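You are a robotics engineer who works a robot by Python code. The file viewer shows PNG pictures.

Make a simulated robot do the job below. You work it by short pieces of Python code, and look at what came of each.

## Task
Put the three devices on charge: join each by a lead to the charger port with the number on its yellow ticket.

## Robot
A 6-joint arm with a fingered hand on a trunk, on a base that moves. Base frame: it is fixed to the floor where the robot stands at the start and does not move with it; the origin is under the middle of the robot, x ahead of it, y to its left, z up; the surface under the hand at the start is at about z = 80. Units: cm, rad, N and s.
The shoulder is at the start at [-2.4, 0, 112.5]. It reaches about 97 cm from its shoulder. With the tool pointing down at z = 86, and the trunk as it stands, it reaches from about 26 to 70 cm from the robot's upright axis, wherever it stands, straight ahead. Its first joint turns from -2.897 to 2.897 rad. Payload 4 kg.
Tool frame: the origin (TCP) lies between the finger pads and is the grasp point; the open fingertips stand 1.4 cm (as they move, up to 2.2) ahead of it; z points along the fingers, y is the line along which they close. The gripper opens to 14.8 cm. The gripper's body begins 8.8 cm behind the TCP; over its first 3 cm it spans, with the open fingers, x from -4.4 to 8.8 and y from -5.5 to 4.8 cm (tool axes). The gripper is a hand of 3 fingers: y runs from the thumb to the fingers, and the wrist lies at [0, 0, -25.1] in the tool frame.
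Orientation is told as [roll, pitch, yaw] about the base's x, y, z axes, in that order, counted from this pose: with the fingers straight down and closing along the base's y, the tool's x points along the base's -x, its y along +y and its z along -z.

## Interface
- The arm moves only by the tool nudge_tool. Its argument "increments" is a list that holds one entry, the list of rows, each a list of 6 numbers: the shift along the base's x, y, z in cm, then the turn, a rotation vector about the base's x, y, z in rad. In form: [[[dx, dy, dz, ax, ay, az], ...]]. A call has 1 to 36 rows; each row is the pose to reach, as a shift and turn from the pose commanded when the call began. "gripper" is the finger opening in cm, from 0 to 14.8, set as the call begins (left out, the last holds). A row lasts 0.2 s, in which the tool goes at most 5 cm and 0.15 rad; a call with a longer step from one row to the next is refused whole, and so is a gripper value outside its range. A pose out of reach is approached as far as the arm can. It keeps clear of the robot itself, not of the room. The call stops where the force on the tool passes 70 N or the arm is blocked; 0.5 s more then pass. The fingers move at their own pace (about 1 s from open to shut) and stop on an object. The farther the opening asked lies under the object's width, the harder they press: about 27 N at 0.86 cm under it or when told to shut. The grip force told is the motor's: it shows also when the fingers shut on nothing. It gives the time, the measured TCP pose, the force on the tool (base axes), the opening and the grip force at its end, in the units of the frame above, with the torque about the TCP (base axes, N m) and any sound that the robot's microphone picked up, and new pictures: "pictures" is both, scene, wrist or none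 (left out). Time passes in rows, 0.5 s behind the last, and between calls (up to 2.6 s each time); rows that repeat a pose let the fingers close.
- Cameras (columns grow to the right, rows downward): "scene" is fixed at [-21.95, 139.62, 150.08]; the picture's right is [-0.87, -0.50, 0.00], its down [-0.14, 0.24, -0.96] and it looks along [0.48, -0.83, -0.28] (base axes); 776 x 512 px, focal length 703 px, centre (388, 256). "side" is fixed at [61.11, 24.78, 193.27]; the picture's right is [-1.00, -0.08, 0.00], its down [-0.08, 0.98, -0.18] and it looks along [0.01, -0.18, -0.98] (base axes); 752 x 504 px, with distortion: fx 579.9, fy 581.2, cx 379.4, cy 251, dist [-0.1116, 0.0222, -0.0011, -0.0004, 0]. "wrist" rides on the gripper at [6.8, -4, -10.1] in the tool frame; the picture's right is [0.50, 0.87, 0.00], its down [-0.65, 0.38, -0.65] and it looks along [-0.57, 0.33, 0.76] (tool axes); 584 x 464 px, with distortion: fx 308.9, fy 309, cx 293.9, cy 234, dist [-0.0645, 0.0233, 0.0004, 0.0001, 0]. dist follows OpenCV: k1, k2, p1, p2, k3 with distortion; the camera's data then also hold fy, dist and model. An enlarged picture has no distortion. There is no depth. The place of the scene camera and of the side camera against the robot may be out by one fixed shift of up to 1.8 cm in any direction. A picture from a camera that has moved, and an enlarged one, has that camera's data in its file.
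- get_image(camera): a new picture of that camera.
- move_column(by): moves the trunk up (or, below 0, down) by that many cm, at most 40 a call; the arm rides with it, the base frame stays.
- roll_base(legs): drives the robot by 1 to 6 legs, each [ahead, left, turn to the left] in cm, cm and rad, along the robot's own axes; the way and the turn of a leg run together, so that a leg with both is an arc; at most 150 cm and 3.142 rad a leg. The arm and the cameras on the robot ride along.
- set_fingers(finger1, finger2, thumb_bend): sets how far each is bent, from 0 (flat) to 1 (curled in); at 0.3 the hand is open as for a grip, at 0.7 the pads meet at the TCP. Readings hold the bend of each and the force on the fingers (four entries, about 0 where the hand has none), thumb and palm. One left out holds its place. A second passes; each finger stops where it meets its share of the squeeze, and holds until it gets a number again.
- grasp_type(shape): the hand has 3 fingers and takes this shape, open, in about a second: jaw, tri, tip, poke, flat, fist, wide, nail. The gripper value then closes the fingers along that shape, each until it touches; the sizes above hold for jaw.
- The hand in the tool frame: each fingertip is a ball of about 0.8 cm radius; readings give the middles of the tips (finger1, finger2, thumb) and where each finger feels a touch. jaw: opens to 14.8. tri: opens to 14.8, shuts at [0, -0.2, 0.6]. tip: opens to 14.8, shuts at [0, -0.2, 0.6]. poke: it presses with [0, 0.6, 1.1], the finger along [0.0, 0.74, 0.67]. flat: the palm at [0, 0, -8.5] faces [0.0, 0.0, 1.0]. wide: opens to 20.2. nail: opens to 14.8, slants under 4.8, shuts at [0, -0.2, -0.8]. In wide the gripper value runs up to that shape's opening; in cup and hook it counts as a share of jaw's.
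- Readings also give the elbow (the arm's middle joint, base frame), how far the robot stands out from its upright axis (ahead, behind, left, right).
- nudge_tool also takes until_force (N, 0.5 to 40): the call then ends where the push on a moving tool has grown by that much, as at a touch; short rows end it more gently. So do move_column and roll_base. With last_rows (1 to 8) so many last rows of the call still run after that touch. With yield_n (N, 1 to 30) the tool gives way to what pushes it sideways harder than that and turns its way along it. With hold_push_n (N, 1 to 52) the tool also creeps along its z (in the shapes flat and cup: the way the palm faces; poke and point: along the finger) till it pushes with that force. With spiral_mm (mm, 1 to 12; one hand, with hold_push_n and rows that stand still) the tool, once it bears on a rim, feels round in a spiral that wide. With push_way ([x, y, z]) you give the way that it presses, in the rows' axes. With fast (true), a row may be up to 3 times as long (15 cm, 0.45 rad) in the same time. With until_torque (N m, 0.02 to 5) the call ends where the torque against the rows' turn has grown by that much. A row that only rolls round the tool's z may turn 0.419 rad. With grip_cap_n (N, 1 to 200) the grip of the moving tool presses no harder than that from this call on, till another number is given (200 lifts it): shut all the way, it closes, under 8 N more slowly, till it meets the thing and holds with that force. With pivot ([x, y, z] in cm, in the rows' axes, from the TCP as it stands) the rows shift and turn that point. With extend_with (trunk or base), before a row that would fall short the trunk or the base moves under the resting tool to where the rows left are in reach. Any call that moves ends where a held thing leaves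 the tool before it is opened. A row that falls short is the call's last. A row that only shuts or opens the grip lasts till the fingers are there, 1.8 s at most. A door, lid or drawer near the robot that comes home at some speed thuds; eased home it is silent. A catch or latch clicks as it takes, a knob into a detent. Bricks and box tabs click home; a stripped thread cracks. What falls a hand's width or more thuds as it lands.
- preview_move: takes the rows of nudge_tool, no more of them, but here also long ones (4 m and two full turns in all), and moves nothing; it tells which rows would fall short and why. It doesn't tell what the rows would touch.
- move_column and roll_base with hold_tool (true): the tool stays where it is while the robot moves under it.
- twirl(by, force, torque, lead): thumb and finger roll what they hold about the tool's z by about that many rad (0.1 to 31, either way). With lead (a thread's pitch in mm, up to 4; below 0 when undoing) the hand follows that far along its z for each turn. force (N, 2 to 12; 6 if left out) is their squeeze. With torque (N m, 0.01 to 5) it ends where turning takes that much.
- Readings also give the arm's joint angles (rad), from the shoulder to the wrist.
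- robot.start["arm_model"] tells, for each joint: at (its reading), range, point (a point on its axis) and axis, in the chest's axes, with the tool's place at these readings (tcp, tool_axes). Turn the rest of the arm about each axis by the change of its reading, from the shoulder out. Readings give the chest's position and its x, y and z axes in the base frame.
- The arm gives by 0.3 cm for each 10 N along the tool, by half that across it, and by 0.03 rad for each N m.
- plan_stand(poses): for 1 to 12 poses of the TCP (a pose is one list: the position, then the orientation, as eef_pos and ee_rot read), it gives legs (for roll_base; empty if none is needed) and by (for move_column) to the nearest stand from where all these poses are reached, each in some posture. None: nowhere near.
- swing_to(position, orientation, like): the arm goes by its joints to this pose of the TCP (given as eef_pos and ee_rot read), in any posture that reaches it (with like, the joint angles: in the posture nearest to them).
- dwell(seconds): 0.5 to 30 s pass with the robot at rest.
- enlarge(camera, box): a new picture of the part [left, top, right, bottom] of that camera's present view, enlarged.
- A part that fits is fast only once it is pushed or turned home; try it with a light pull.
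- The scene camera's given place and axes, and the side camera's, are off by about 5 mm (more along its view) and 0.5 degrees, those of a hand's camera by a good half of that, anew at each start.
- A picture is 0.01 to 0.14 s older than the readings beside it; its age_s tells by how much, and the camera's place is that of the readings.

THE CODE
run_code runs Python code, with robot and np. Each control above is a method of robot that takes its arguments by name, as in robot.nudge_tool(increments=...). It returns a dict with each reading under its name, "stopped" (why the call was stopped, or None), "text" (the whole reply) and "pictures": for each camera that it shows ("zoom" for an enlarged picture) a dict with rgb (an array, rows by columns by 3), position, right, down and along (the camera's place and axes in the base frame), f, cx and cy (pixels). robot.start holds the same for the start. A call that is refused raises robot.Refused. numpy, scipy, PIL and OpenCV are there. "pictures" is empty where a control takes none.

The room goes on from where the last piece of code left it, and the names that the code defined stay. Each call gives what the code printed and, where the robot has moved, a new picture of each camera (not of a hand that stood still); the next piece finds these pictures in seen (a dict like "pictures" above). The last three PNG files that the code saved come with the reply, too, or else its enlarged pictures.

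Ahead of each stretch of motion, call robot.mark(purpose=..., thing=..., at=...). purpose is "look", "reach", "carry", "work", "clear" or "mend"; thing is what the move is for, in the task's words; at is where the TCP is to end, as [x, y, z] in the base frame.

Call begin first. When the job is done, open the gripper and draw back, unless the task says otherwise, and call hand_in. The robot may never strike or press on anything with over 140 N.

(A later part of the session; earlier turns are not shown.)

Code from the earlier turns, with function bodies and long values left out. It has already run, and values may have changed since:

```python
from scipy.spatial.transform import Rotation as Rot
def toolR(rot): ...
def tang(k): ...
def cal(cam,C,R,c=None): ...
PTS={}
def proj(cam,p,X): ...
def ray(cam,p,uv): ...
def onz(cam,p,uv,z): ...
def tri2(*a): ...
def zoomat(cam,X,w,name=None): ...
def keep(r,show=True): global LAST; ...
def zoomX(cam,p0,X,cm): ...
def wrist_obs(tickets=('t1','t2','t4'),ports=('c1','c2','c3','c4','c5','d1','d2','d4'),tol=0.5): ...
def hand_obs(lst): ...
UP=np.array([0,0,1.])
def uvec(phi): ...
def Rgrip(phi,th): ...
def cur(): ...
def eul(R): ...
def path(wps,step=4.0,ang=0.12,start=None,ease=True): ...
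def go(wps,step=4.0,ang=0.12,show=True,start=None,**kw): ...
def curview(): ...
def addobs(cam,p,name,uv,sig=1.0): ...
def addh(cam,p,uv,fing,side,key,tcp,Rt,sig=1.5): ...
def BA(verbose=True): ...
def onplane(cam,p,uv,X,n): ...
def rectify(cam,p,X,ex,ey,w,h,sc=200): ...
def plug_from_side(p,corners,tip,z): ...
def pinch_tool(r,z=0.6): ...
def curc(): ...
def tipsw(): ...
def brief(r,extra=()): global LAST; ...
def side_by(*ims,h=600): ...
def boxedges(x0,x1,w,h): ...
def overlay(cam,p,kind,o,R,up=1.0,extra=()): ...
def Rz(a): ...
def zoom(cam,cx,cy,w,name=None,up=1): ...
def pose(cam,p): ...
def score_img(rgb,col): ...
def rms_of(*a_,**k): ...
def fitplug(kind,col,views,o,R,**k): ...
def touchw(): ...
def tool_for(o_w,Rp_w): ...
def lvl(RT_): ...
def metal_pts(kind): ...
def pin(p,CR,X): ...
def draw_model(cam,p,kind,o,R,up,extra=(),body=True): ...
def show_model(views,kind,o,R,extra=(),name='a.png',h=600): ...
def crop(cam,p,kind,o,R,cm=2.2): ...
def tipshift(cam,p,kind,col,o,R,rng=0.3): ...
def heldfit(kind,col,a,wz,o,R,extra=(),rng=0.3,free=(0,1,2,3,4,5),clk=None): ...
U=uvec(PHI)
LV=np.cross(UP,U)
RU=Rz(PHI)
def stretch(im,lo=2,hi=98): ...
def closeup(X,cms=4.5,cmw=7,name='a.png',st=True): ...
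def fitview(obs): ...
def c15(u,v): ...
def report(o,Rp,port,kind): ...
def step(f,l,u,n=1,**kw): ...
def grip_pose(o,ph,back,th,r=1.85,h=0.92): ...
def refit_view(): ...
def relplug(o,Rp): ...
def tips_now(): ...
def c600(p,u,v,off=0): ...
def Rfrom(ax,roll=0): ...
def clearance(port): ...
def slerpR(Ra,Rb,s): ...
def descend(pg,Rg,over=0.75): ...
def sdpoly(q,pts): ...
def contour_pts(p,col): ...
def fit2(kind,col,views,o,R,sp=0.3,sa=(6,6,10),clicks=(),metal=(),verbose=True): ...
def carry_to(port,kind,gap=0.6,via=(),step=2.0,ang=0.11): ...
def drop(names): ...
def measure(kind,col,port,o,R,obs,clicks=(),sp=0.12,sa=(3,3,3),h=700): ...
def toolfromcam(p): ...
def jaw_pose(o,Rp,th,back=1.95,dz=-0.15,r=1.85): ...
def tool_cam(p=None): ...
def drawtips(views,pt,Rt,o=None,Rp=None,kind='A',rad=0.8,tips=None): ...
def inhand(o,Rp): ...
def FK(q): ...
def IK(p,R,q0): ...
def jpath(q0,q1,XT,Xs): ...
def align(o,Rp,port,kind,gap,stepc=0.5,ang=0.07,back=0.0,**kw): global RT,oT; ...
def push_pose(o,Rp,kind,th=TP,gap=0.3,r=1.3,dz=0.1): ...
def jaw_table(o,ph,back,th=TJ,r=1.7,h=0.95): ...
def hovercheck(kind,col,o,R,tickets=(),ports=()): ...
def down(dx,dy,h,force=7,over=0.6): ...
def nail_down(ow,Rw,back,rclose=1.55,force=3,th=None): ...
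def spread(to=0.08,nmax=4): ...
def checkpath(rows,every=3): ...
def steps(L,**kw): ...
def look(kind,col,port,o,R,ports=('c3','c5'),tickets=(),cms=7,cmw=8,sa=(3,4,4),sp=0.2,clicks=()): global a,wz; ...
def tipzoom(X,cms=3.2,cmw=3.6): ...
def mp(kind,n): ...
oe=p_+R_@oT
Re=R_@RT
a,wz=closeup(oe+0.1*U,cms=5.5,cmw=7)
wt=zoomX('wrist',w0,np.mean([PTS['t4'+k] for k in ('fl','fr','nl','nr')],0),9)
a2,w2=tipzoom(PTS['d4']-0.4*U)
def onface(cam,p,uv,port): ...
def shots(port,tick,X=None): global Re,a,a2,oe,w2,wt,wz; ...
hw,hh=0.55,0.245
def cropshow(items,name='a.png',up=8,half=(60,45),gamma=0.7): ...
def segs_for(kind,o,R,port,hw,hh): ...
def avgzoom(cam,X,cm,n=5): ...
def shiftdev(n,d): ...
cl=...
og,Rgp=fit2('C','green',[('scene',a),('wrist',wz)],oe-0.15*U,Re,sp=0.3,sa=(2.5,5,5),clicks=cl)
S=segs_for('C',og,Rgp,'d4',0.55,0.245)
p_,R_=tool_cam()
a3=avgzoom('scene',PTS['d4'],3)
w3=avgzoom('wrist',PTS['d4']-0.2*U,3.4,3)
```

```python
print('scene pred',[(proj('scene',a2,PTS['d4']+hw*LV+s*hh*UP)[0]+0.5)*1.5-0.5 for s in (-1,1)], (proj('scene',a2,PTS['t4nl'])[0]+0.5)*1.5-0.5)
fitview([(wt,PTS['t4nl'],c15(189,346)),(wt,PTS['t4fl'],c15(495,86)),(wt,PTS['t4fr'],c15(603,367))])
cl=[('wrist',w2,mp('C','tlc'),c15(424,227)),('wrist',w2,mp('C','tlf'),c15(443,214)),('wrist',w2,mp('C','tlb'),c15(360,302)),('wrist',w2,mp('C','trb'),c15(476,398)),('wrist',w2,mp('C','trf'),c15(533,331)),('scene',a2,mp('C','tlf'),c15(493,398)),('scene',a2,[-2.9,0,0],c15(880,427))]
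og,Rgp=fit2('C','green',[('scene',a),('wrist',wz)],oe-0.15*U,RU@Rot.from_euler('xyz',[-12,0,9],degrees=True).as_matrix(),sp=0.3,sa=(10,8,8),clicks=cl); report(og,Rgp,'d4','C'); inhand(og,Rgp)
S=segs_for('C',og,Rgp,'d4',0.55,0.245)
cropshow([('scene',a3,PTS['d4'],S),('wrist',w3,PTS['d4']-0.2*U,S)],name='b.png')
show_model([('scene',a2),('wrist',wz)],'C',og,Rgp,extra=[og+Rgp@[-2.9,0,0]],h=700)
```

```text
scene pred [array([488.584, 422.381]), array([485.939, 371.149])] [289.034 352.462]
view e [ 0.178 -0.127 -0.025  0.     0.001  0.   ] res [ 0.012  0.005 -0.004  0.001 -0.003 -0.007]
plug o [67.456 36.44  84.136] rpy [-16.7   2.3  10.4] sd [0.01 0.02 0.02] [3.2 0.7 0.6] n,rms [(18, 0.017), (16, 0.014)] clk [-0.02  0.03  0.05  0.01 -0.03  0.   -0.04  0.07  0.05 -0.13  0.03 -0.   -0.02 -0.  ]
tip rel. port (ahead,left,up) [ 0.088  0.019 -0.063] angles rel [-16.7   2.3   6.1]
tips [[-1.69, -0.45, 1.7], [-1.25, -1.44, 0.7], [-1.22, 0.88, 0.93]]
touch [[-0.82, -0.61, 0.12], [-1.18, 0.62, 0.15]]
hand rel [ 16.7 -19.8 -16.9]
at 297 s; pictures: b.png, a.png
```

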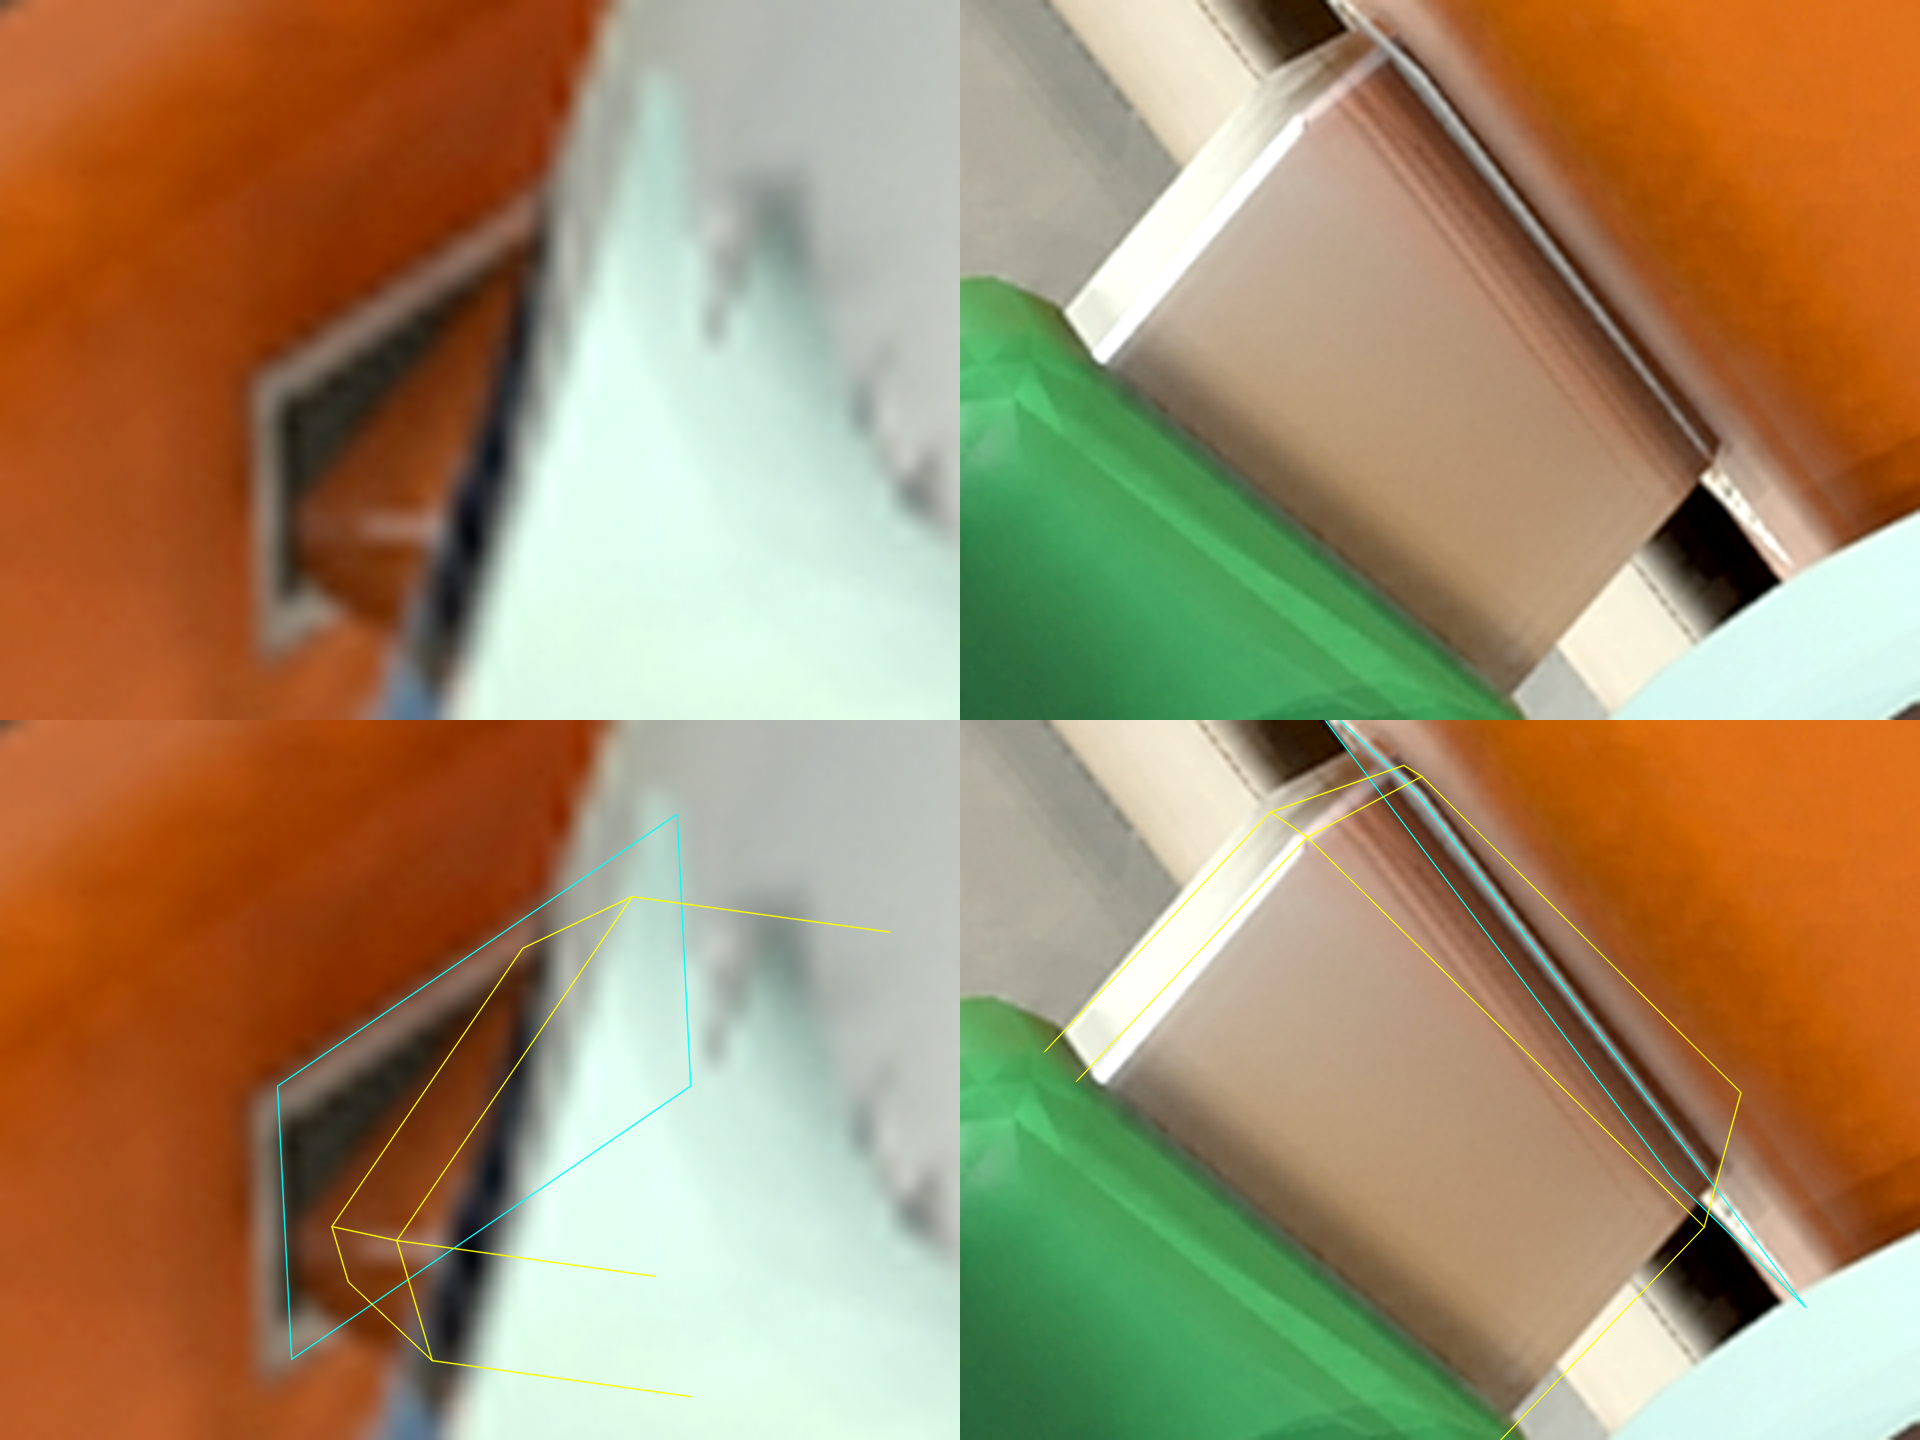

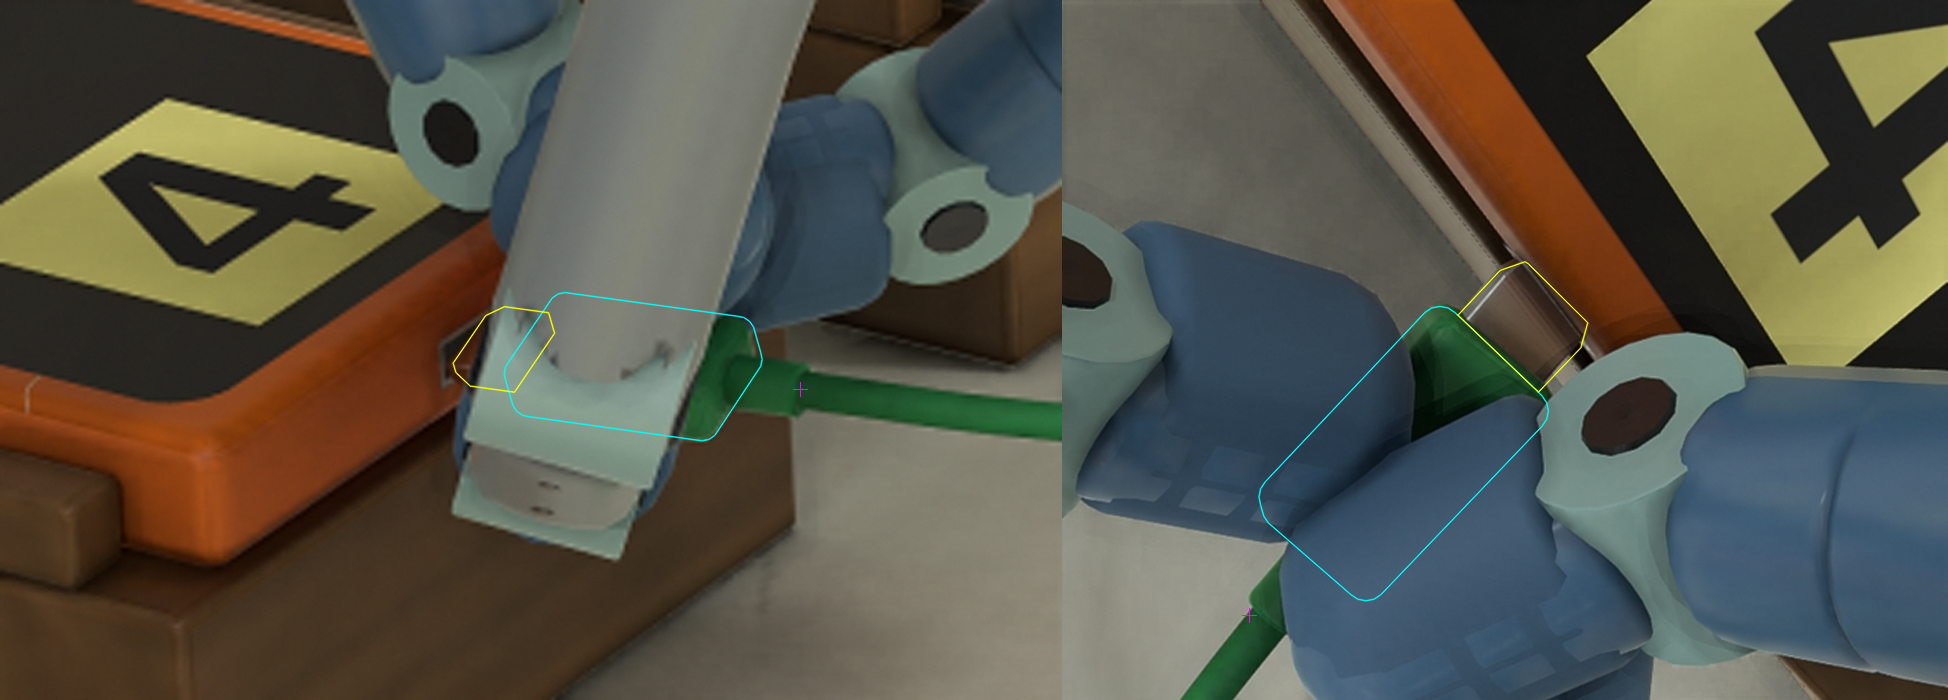

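```python
shiftdev('4',0.045*U+0.06*LV)
fitview([(wt,PTS['t4nl'],c15(189,346)),(wt,PTS['t4fl'],c15(495,86)),(wt,PTS['t4fr'],c15(603,367))])
cl=[('wrist',w2,mp('C','tlc'),c15(424,227)),('wrist',w2,mp('C','tlb'),c15(360,302)),('wrist',w2,mp('C','trb'),c15(473,400)),('scene',a2,mp('C','tlc'),c15(503,400)),('scene',a2,[-2.9,0,0],c15(880,427))]
og,Rgp=fit2('C','green',[('scene',a),('wrist',wz)],og,Rgp,sp=0.3,sa=(10,8,8),clicks=cl); report(og,Rgp,'d4','C'); inhand(og,Rgp)
S=segs_for('C',og,Rgp,'d4',0.55,0.245)
cropshow([('scene',a3,PTS['d4'],S),('wrist',w3,PTS['d4']-0.2*U,S)],name='b.png')
rows=align(og,Rgp,'d4','C',-0.12,ang=0.04); checkpath(rows,2); clearance('d4')
```

```text
view e [ 0.173 -0.071 -0.03   0.     0.001  0.   ] res [ 0.01   0.005 -0.004  0.    -0.003 -0.007]
plug o [67.498 36.494 84.095] rpy [-9.4  1.6 13.8] sd [0.01 0.02 0.03] [2.8 0.9 0.8] n,rms [(20, 0.016), (17, 0.008)] clk [-0.01  0.02  0.    0.01  0.01  0.   -0.01  0.01 -0.01  0.  ]
tip rel. port (ahead,left,up) [ 0.131  0.049 -0.096] angles rel [-9.4  1.6  9.5]
tips [[-1.71, -0.13, 1.81], [-1.35, -1.26, 0.93], [-1.19, 1.06, 0.87]]
touch [[-0.89, -0.54, 0.25], [-1.18, 0.7, 0.13]]
hand rel [  9.  -20.6 -17.4]
n 6 q end [-0.584  0.349  0.     1.577 -0.408  0.69   2.067] f1 tip [-2.254 -0.133  1.812]
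wrist [[-0.49, 0.79, 1.95], [-0.45, 0.75, 2.0], [-0.42, 0.7, 2.05]] min|q5| 0.689801694720609 max dq 0.026447454676965076
every row is in reach
fingertips at the last pose, as now bent (base frame): [[65.7, 36.3, 86.1], [66.2, 35.1, 85.2], [66.2, 37.5, 85.2]]
tool at home [-0.544 -0.139  0.202] z axis [ 0.378  0.045 -0.925] [ 0.053  0.387 -2.808]
f1tip [ 8.921 -3.3    5.435]; f1tip12 [ 8.363 -3.018  4.518]; f1tip26 [ 7.213 -2.576  3.528]; thj2 [-3.211  5.078  3.26 ]; thj3 [-1.978  3.527  1.309]; f2j2 [-5.663 -3.95   2.574]; f2j3 [-3.486 -2.65   0.5  ]; cam [ 0.771  4.939 11.912]; every row is in reach
fingertips at the last pose, as now bent (base frame): [[66.4, 36.4, 86.2], [66.9, 35.2, 85.3], [66.9, 37.6, 85.3]]
at 297 s; pictures: scene, wrist, side, b.png
```

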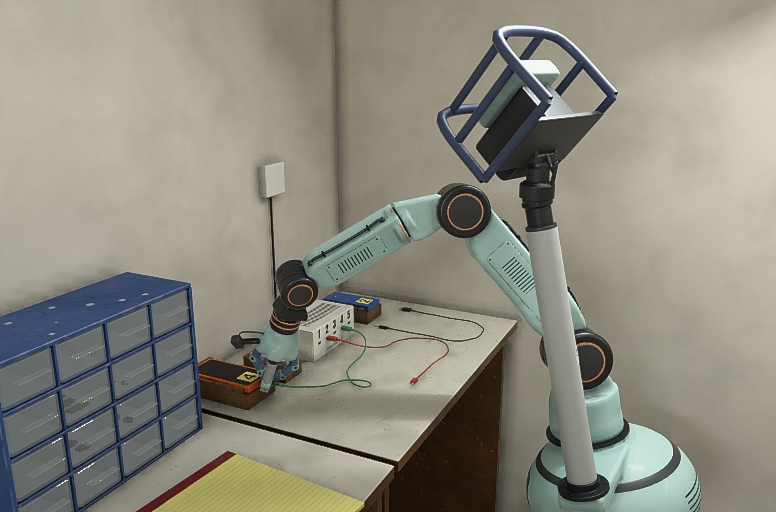

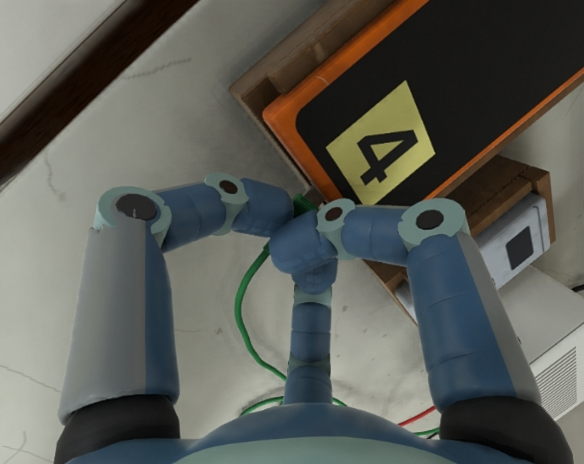

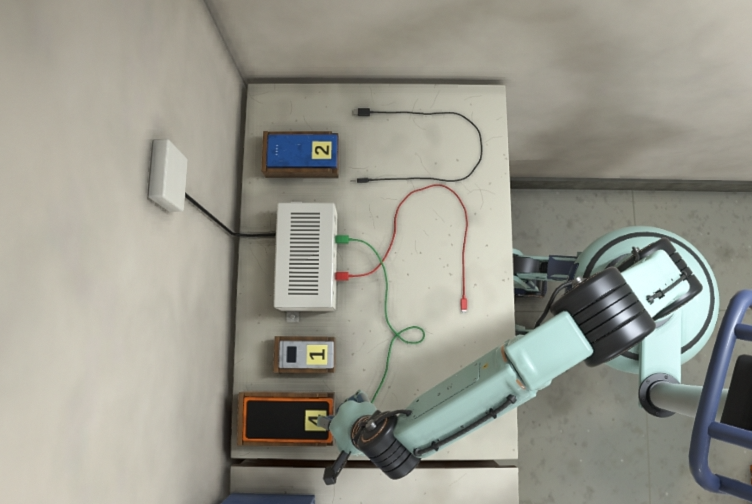

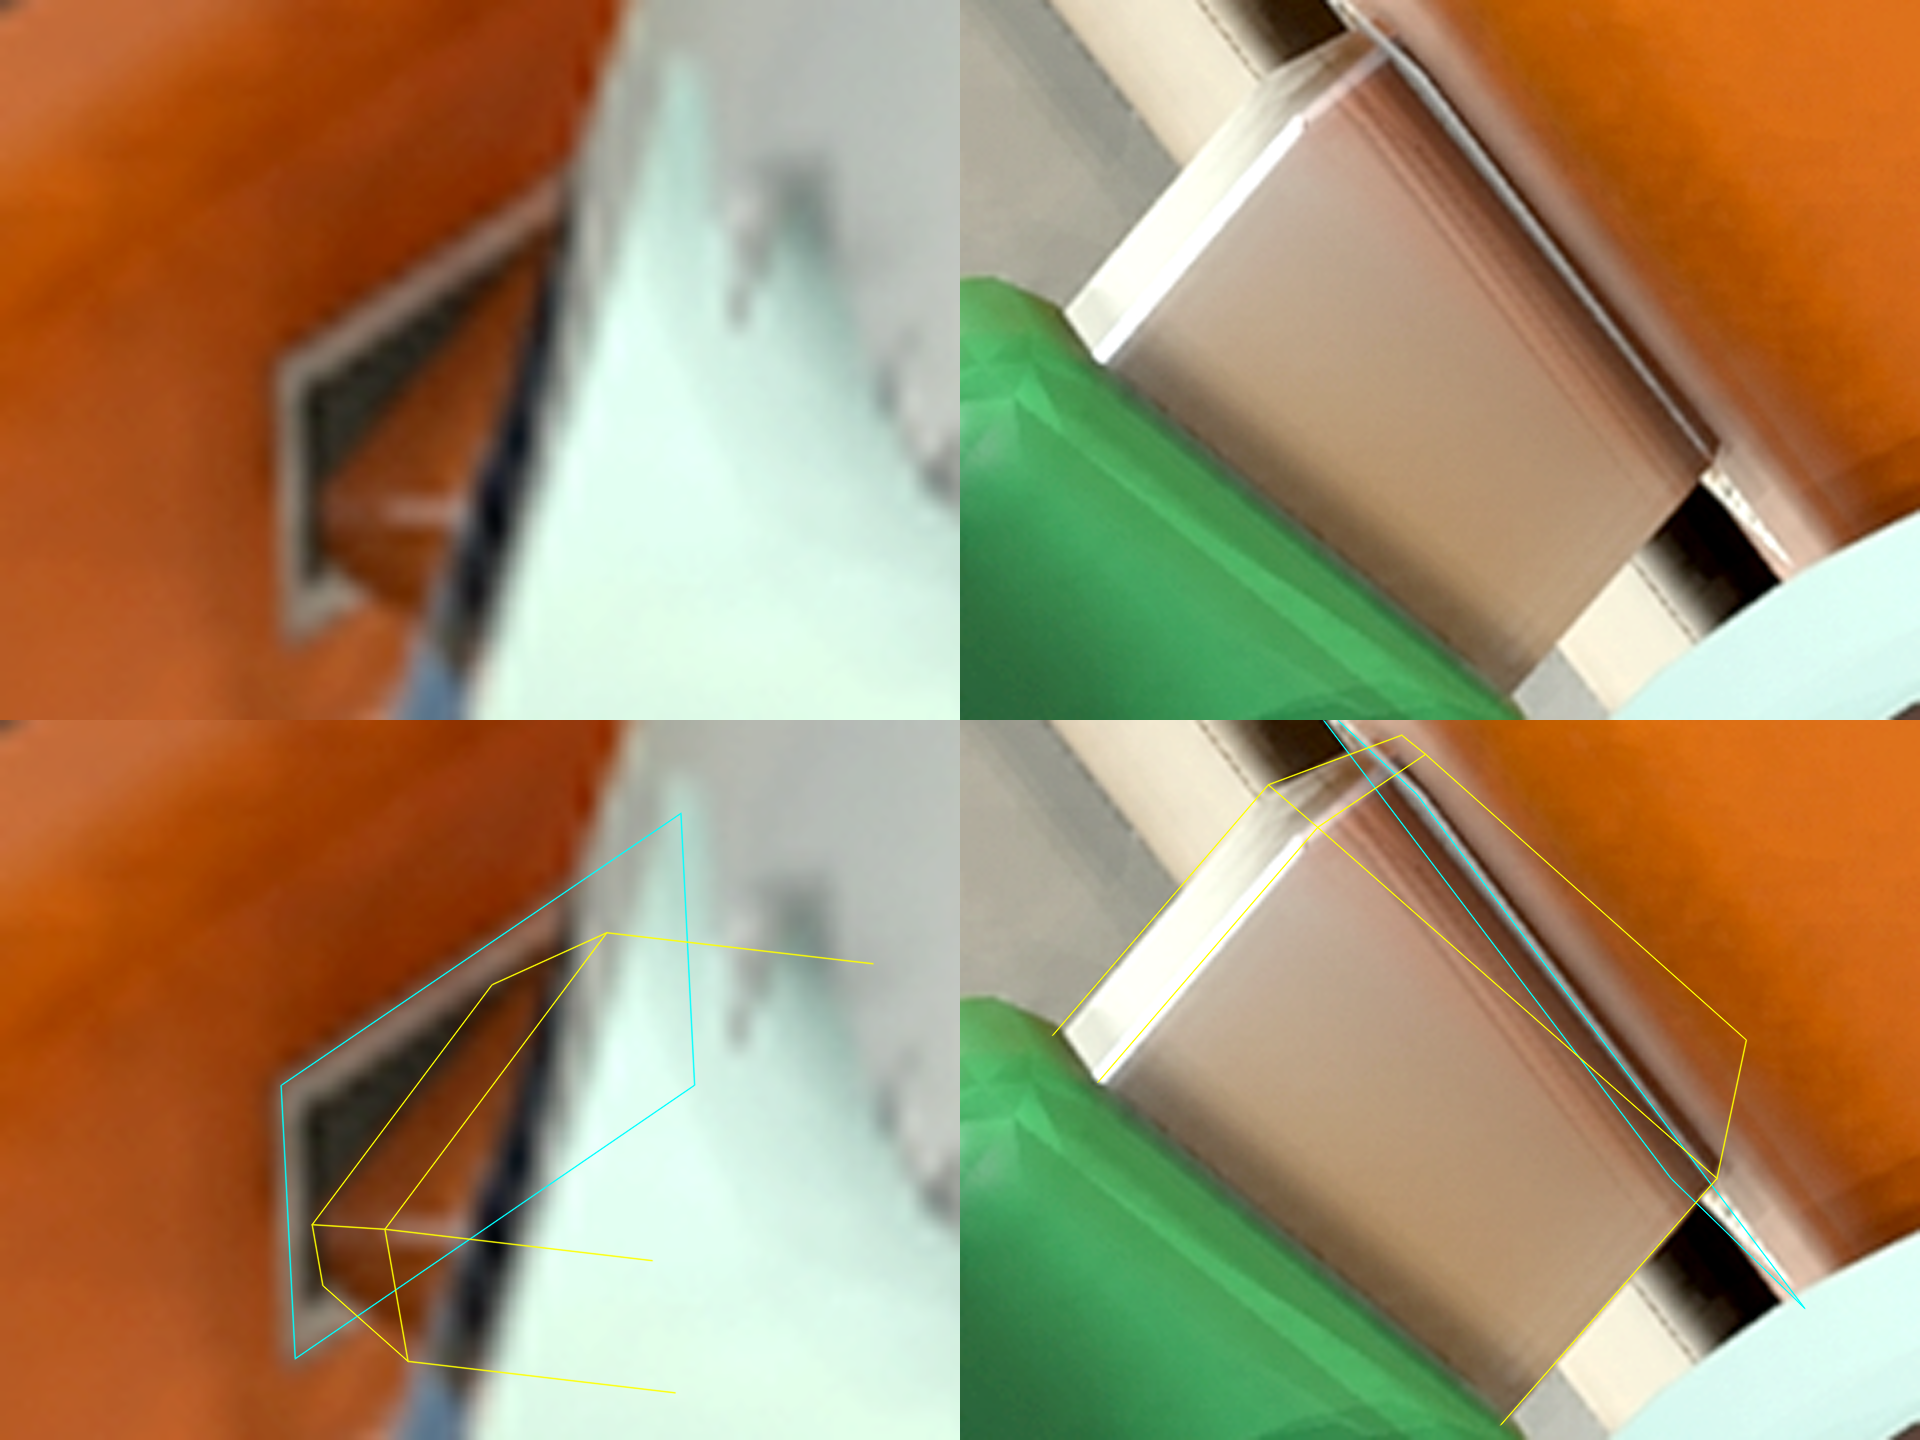

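```python
Rm=RU@Rot.from_euler('xyz',[-13,2,8.3],degrees=True).as_matrix(); tip=PTS['d4']+0.11*U+0.03*LV-0.06*UP; om=tip-Rm@[0.66,0,0]
rows=align(om,Rm,'d4','C',-0.12,ang=0.035)
r=brief(robot.nudge_tool(increments=[rows],until_force=7))
shots('d4','t4')
a3=avgzoom('scene',PTS['d4'],3); w3=avgzoom('wrist',PTS['d4']-0.2*U,3.4,3)
```

```text
n 8 q end [-0.556  0.328  0.     1.616 -0.325  0.613  1.986] f1 tip [-2.245 -0.268  1.742]
{'t': 298.7, 'eef_pos': [66.77, 36.35, 84.51], 'ee_rot': [-0.014, 0.416, -2.818], 'contact_force': [-2.4, -3.1, -0.1], 'wrist_torque': [0.0, 0.04, 0.0], 'gripper_force': 22.3, 'bend': [0.83, 0.74, 0.6], 'finger forces': [0.0, 23.1, 0.1, 0.0, 20.9, 0.0], 'fingertips': [[-0.42, -0.24, -1.82], [-0.5, 0.88, -0.96], [0.02, -1.28, -0.71]], 'touch': [None, [-0.25, 0.36, -0.39], [-0.45, -0.94, 0.03]]}
at 299 s; pictures: scene, wrist, side, b.png, s.png, w.png
```

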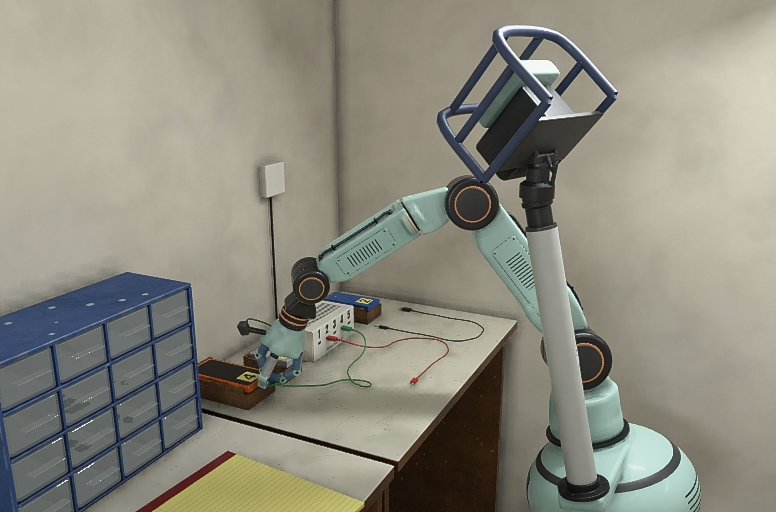

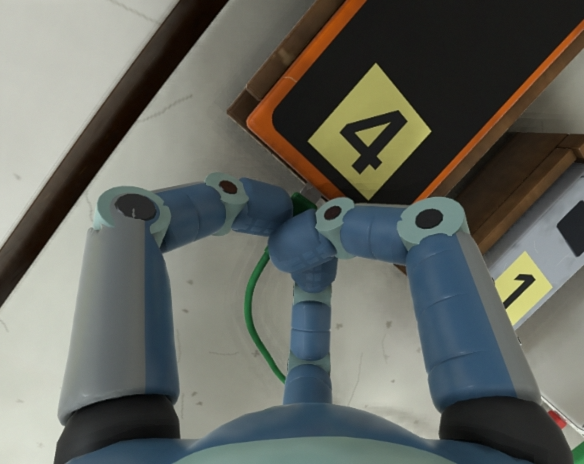

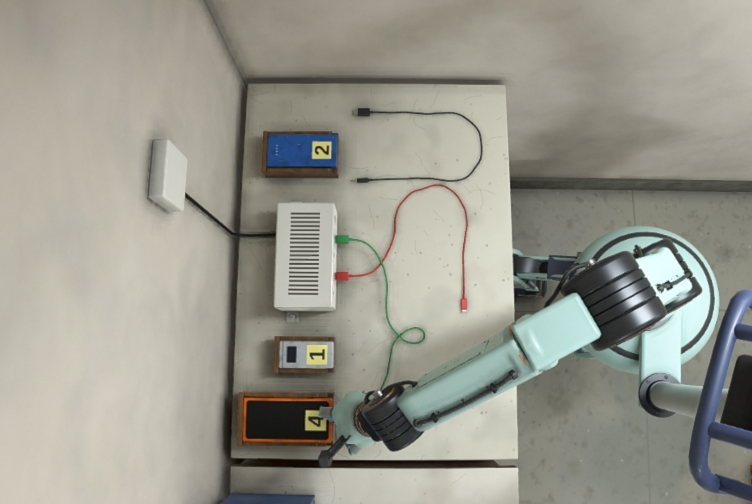

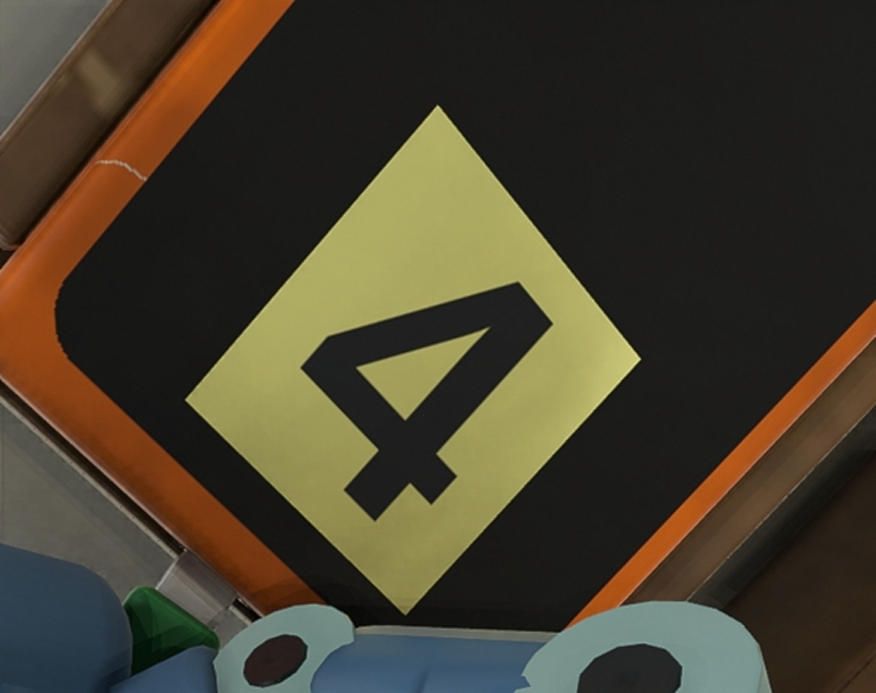

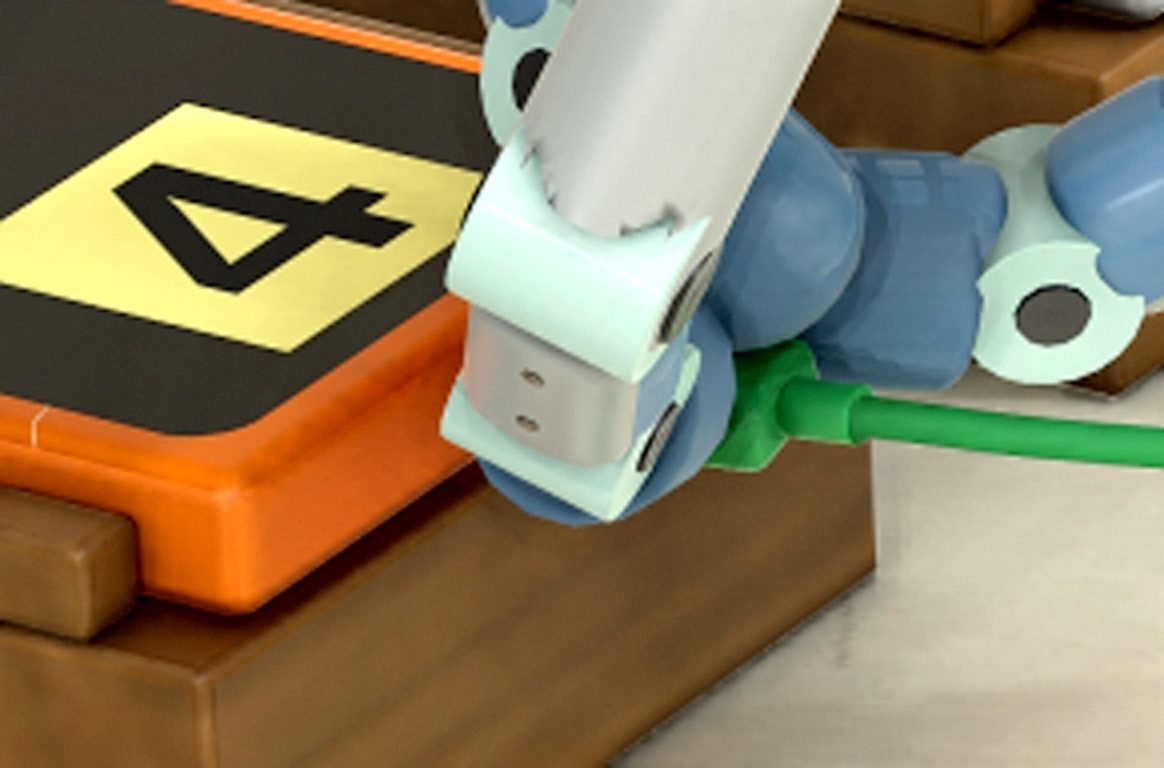

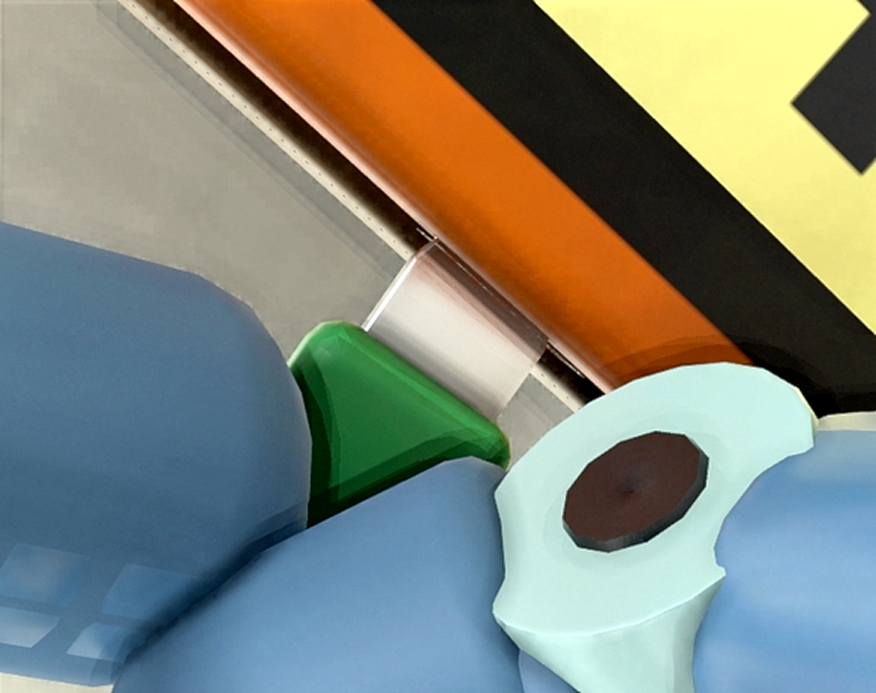

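```python
print('scene pred',(proj('scene',a2,PTS['t4nl'])[0]+0.5)*1.5-0.5,(proj('scene',a2,PTS['t4fr'])[0]+0.5)*1.5-0.5)
fitview([(wt,PTS['t4nl'],c15(185,400)),(wt,PTS['t4fl'],c15(438,105)),(wt,PTS['t4fr'],c15(641,359)),(wt,PTS['t4nr'],c15(406,615))])
cl=[('wrist',w2,mp('C','tlc'),c15(416,259)),('wrist',w2,mp('C','tlb'),c15(365,329)),('wrist',w2,mp('C','trb'),c15(498,419)),('scene',a2,[-2.9,0,0],c15(862,414))]
og,Rgp=fit2('C','green',[('scene',a2),('wrist',w2)],oe,RU@Rot.from_euler('xyz',[-12,2,3],degrees=True).as_matrix(),sp=0.3,sa=(10,8,8),clicks=cl); report(og,Rgp,'d4','C'); inhand(og,Rgp)
S=segs_for('C',og,Rgp,'d4',0.55,0.245)
cropshow([('scene',a3,PTS['d4']-2.4*U,S),('wrist',w3,PTS['d4']-0.2*U,S)],name='b.png')
show_model([('scene',a2),('wrist',w2)],'C',og,Rgp,extra=[og+Rgp@[-2.9,0,0]],h=700)
```

```text
scene pred [289.912 350.538] [186.968 102.408]
view e [ 0.214  0.102 -0.025  0.     0.    -0.   ] res [ 0.006 -0.004 -0.001 -0.    -0.001 -0.001 -0.003  0.   ]
plug o [67.489 36.594 84.192] rpy [-11.9   4.4   9.2] sd [0.01 0.01 0.06] [4.3 2.  0.6] n,rms [(25, 0.008), (29, 0.009)] clk [ 0.01 -0.03 -0.01  0.   -0.01  0.03  0.01 -0.  ]
tip rel. port (ahead,left,up) [ 0.135  0.096 -0.032] angles rel [-11.9   4.4   4.9]
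tips [[-1.86, -0.5, 1.55], [-1.33, -1.36, 0.55], [-1.13, 0.81, 1.04]]
touch [[-0.94, -0.7, 0.3], [-1.14, 0.65, 0.11]]
hand rel [ 26.6 -19.  -27.8]
at 299 s; pictures: b.png, a.png
```

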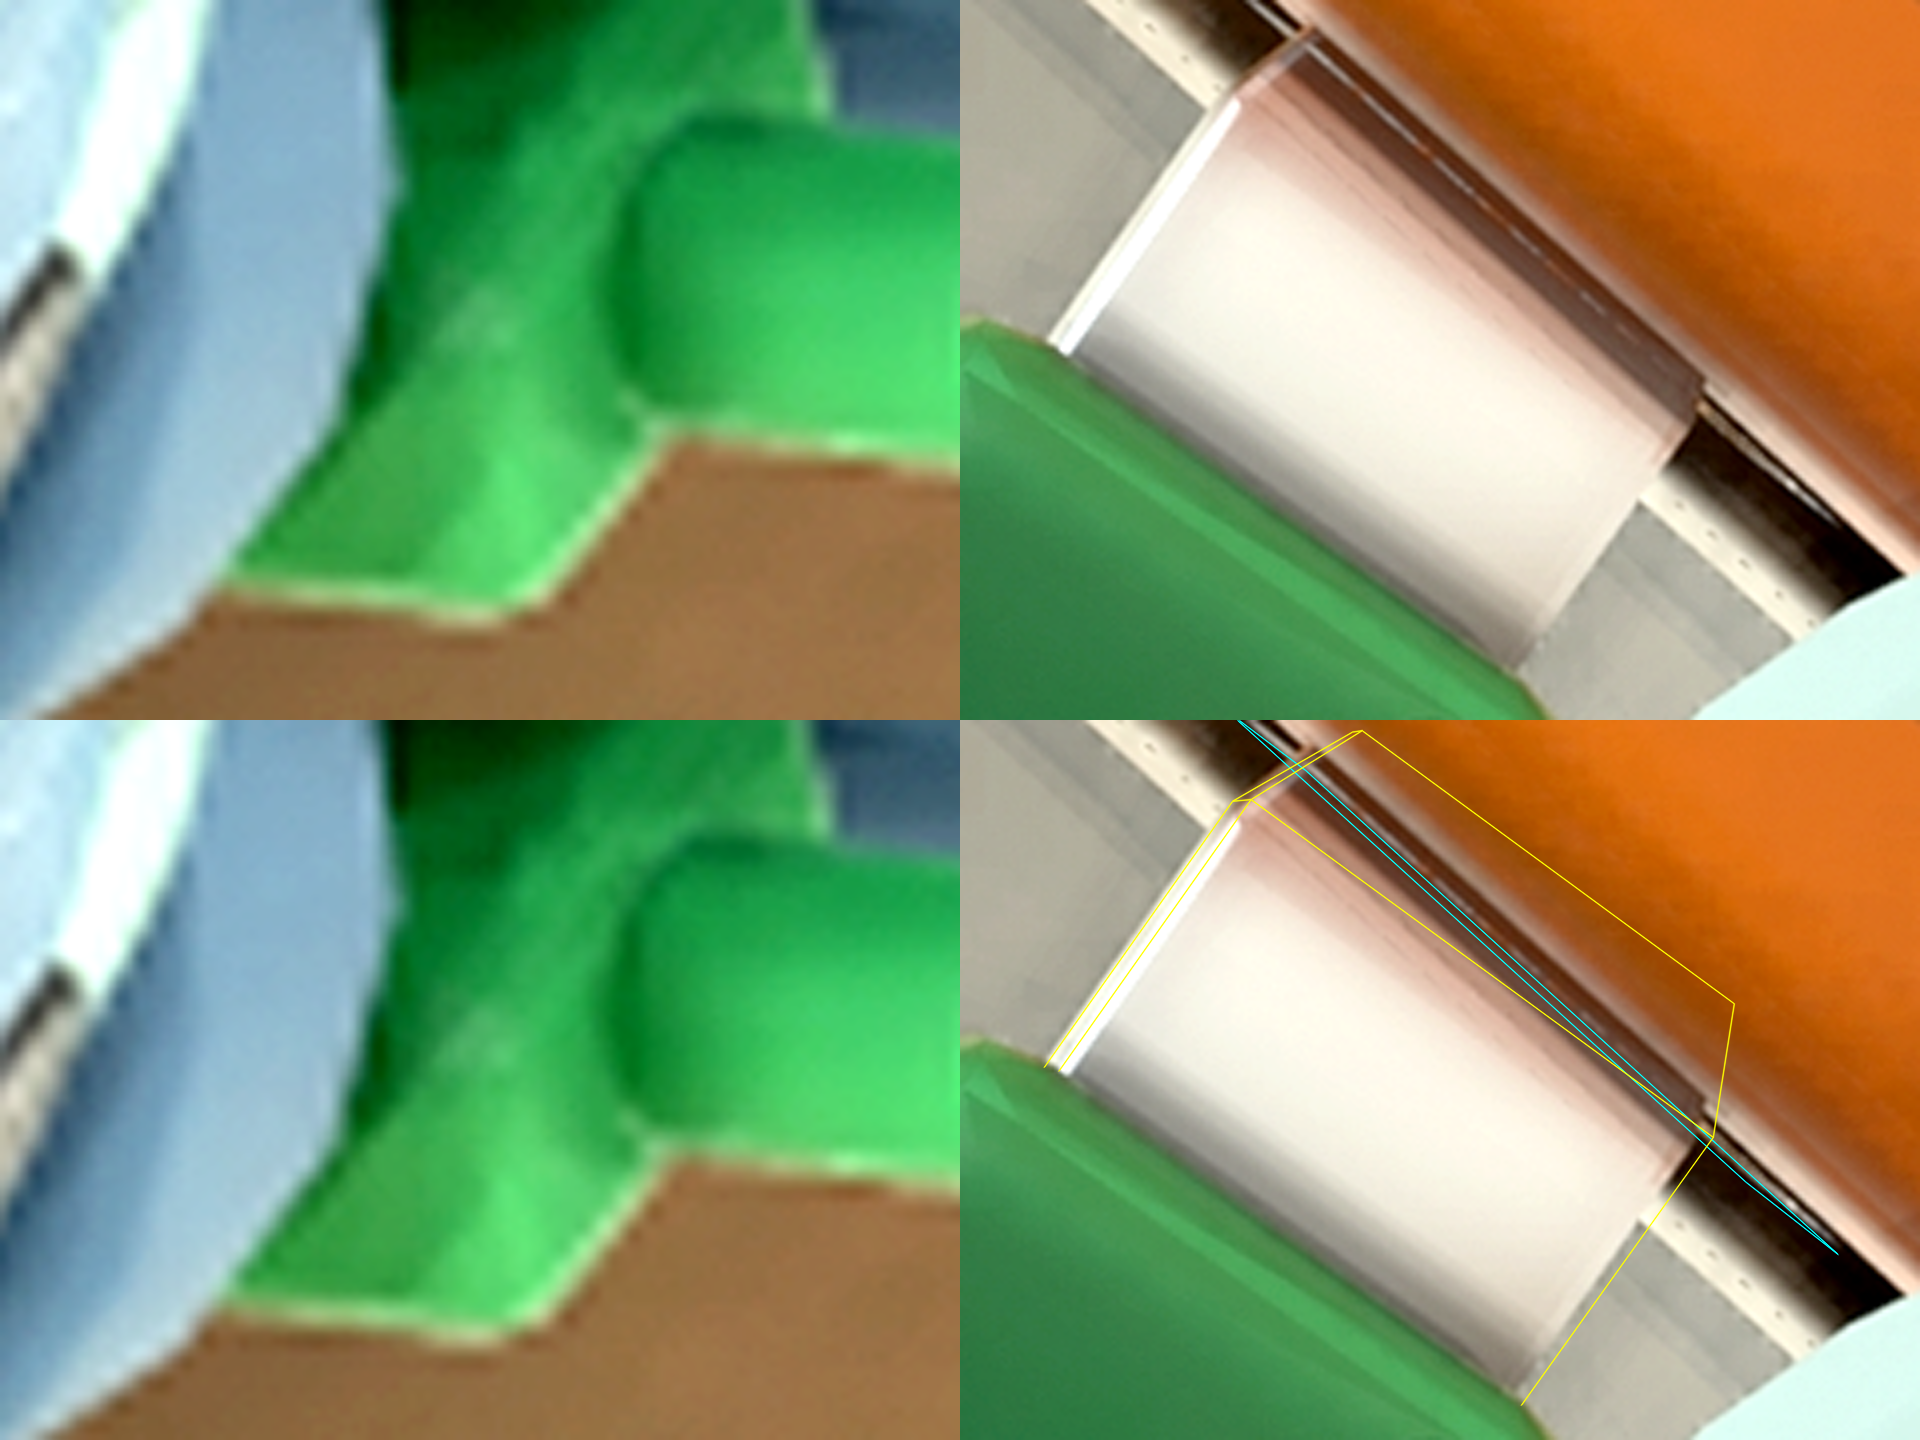

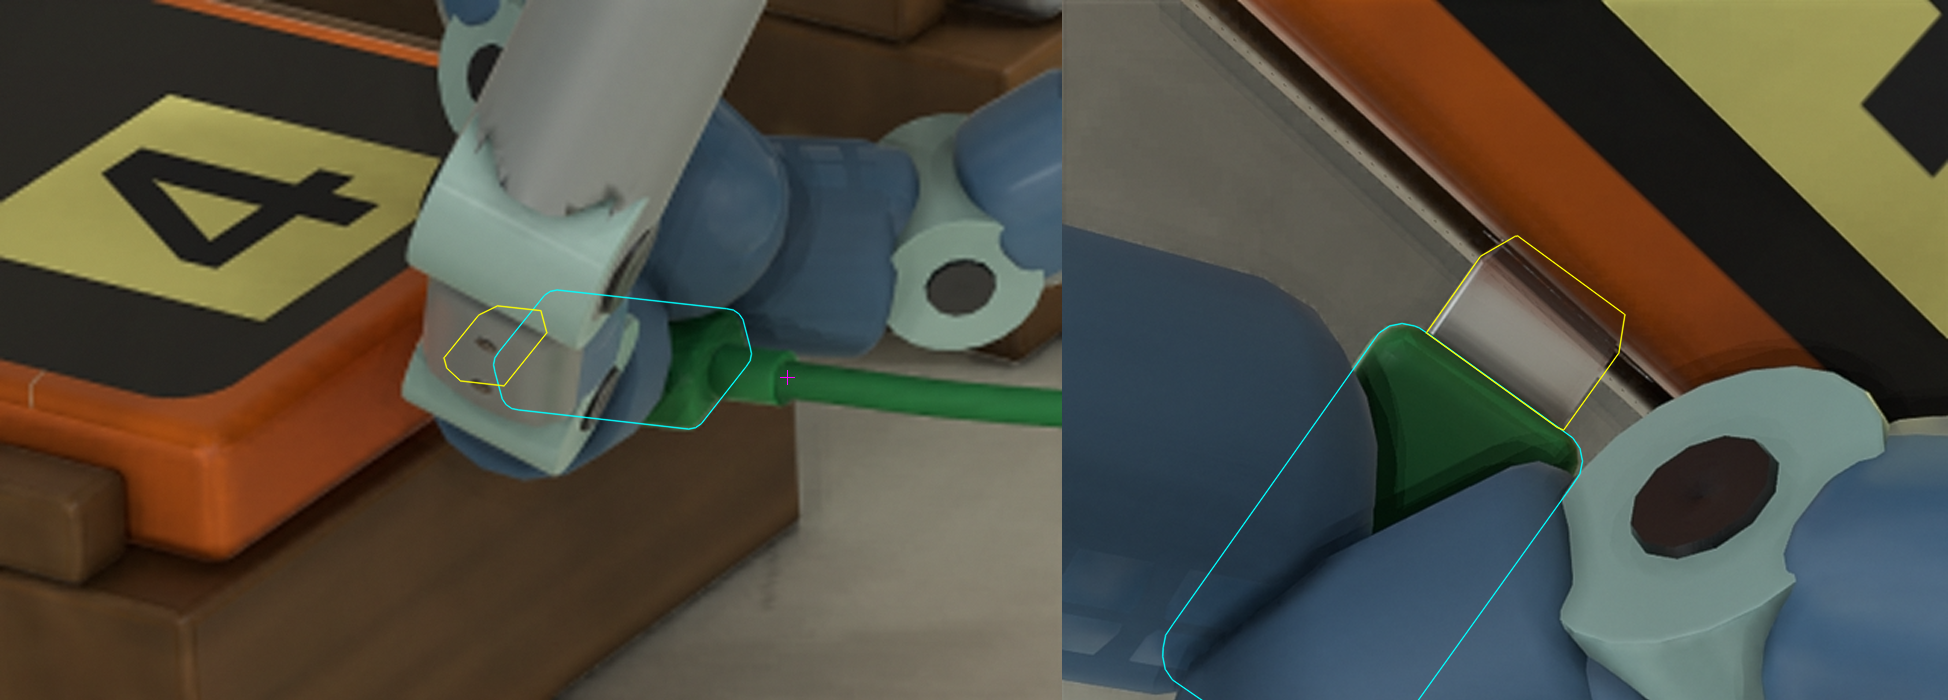

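```python
p_,R_=tool_cam(); oT=R_.T@(og-p_); RT=R_.T@Rgp
r=steps([(0.05,-0.03,0.0),(0.1,-0.06,0.01),(0.13,-0.08,0.02)],grip_cap_n=14)
def auto4(tick='t4'):
    wrist_obs((tick,),()); refit_view()
shots('d4','t4'); auto4()
og2,Rgp2=fit2('C','green',[('scene',a2),('wrist',w2)],og,Rgp,sp=0.2,sa=(8,5,5)); report(og2,Rgp2,'d4','C'); inhand(og2,Rgp2)
show_model([('scene',a2),('wrist',w2)],'C',og2,Rgp2,extra=[og2+Rgp2@[-2.9,0,0]],h=700)
```

```text
{'t': 299.8, 'eef_pos': [66.95, 36.32, 84.5], 'ee_rot': [-0.014, 0.416, -2.818], 'contact_force': [-3.8, -3.0, 0.2], 'wrist_torque': [0.0, 0.04, 0.03], 'gripper_force': 14.3, 'bend': [0.81, 0.74, 0.6], 'finger forces': [0.0, 17.0, 0.0, 0.1, 13.9, 0.1], 'fingertips': [[-0.11, -0.15, -1.83], [-0.73, 0.91, -1.06], [-0.07, -1.41, -0.65]], 'touch': [None, [-0.46, 0.33, -0.37], [-0.47, -0.91, -0.07]]}
[('t4', 'no')]
no points in this view
plug o [67.244 36.643 84.196] rpy [-10.4   4.5  12.2] sd [0.02 0.03 0.06] [7.5 3.3 2.2] n,rms [(26, 0.015), (29, 0.016)] clk []
tip rel. port (ahead,left,up) [-0.109  0.197 -0.029] angles rel [-10.4   4.5   7.9]
tips [[-1.52, -0.45, 1.72], [-1.57, -1.33, 0.57], [-1.07, 1.03, 0.96]]
touch [[-1.08, -0.61, 0.21], [-1.09, 0.66, 0.18]]
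hand rel [ 25.1 -19.2 -30.3]
at 300 s; pictures: scene, wrist, side, s.png, w.png, a.png
```

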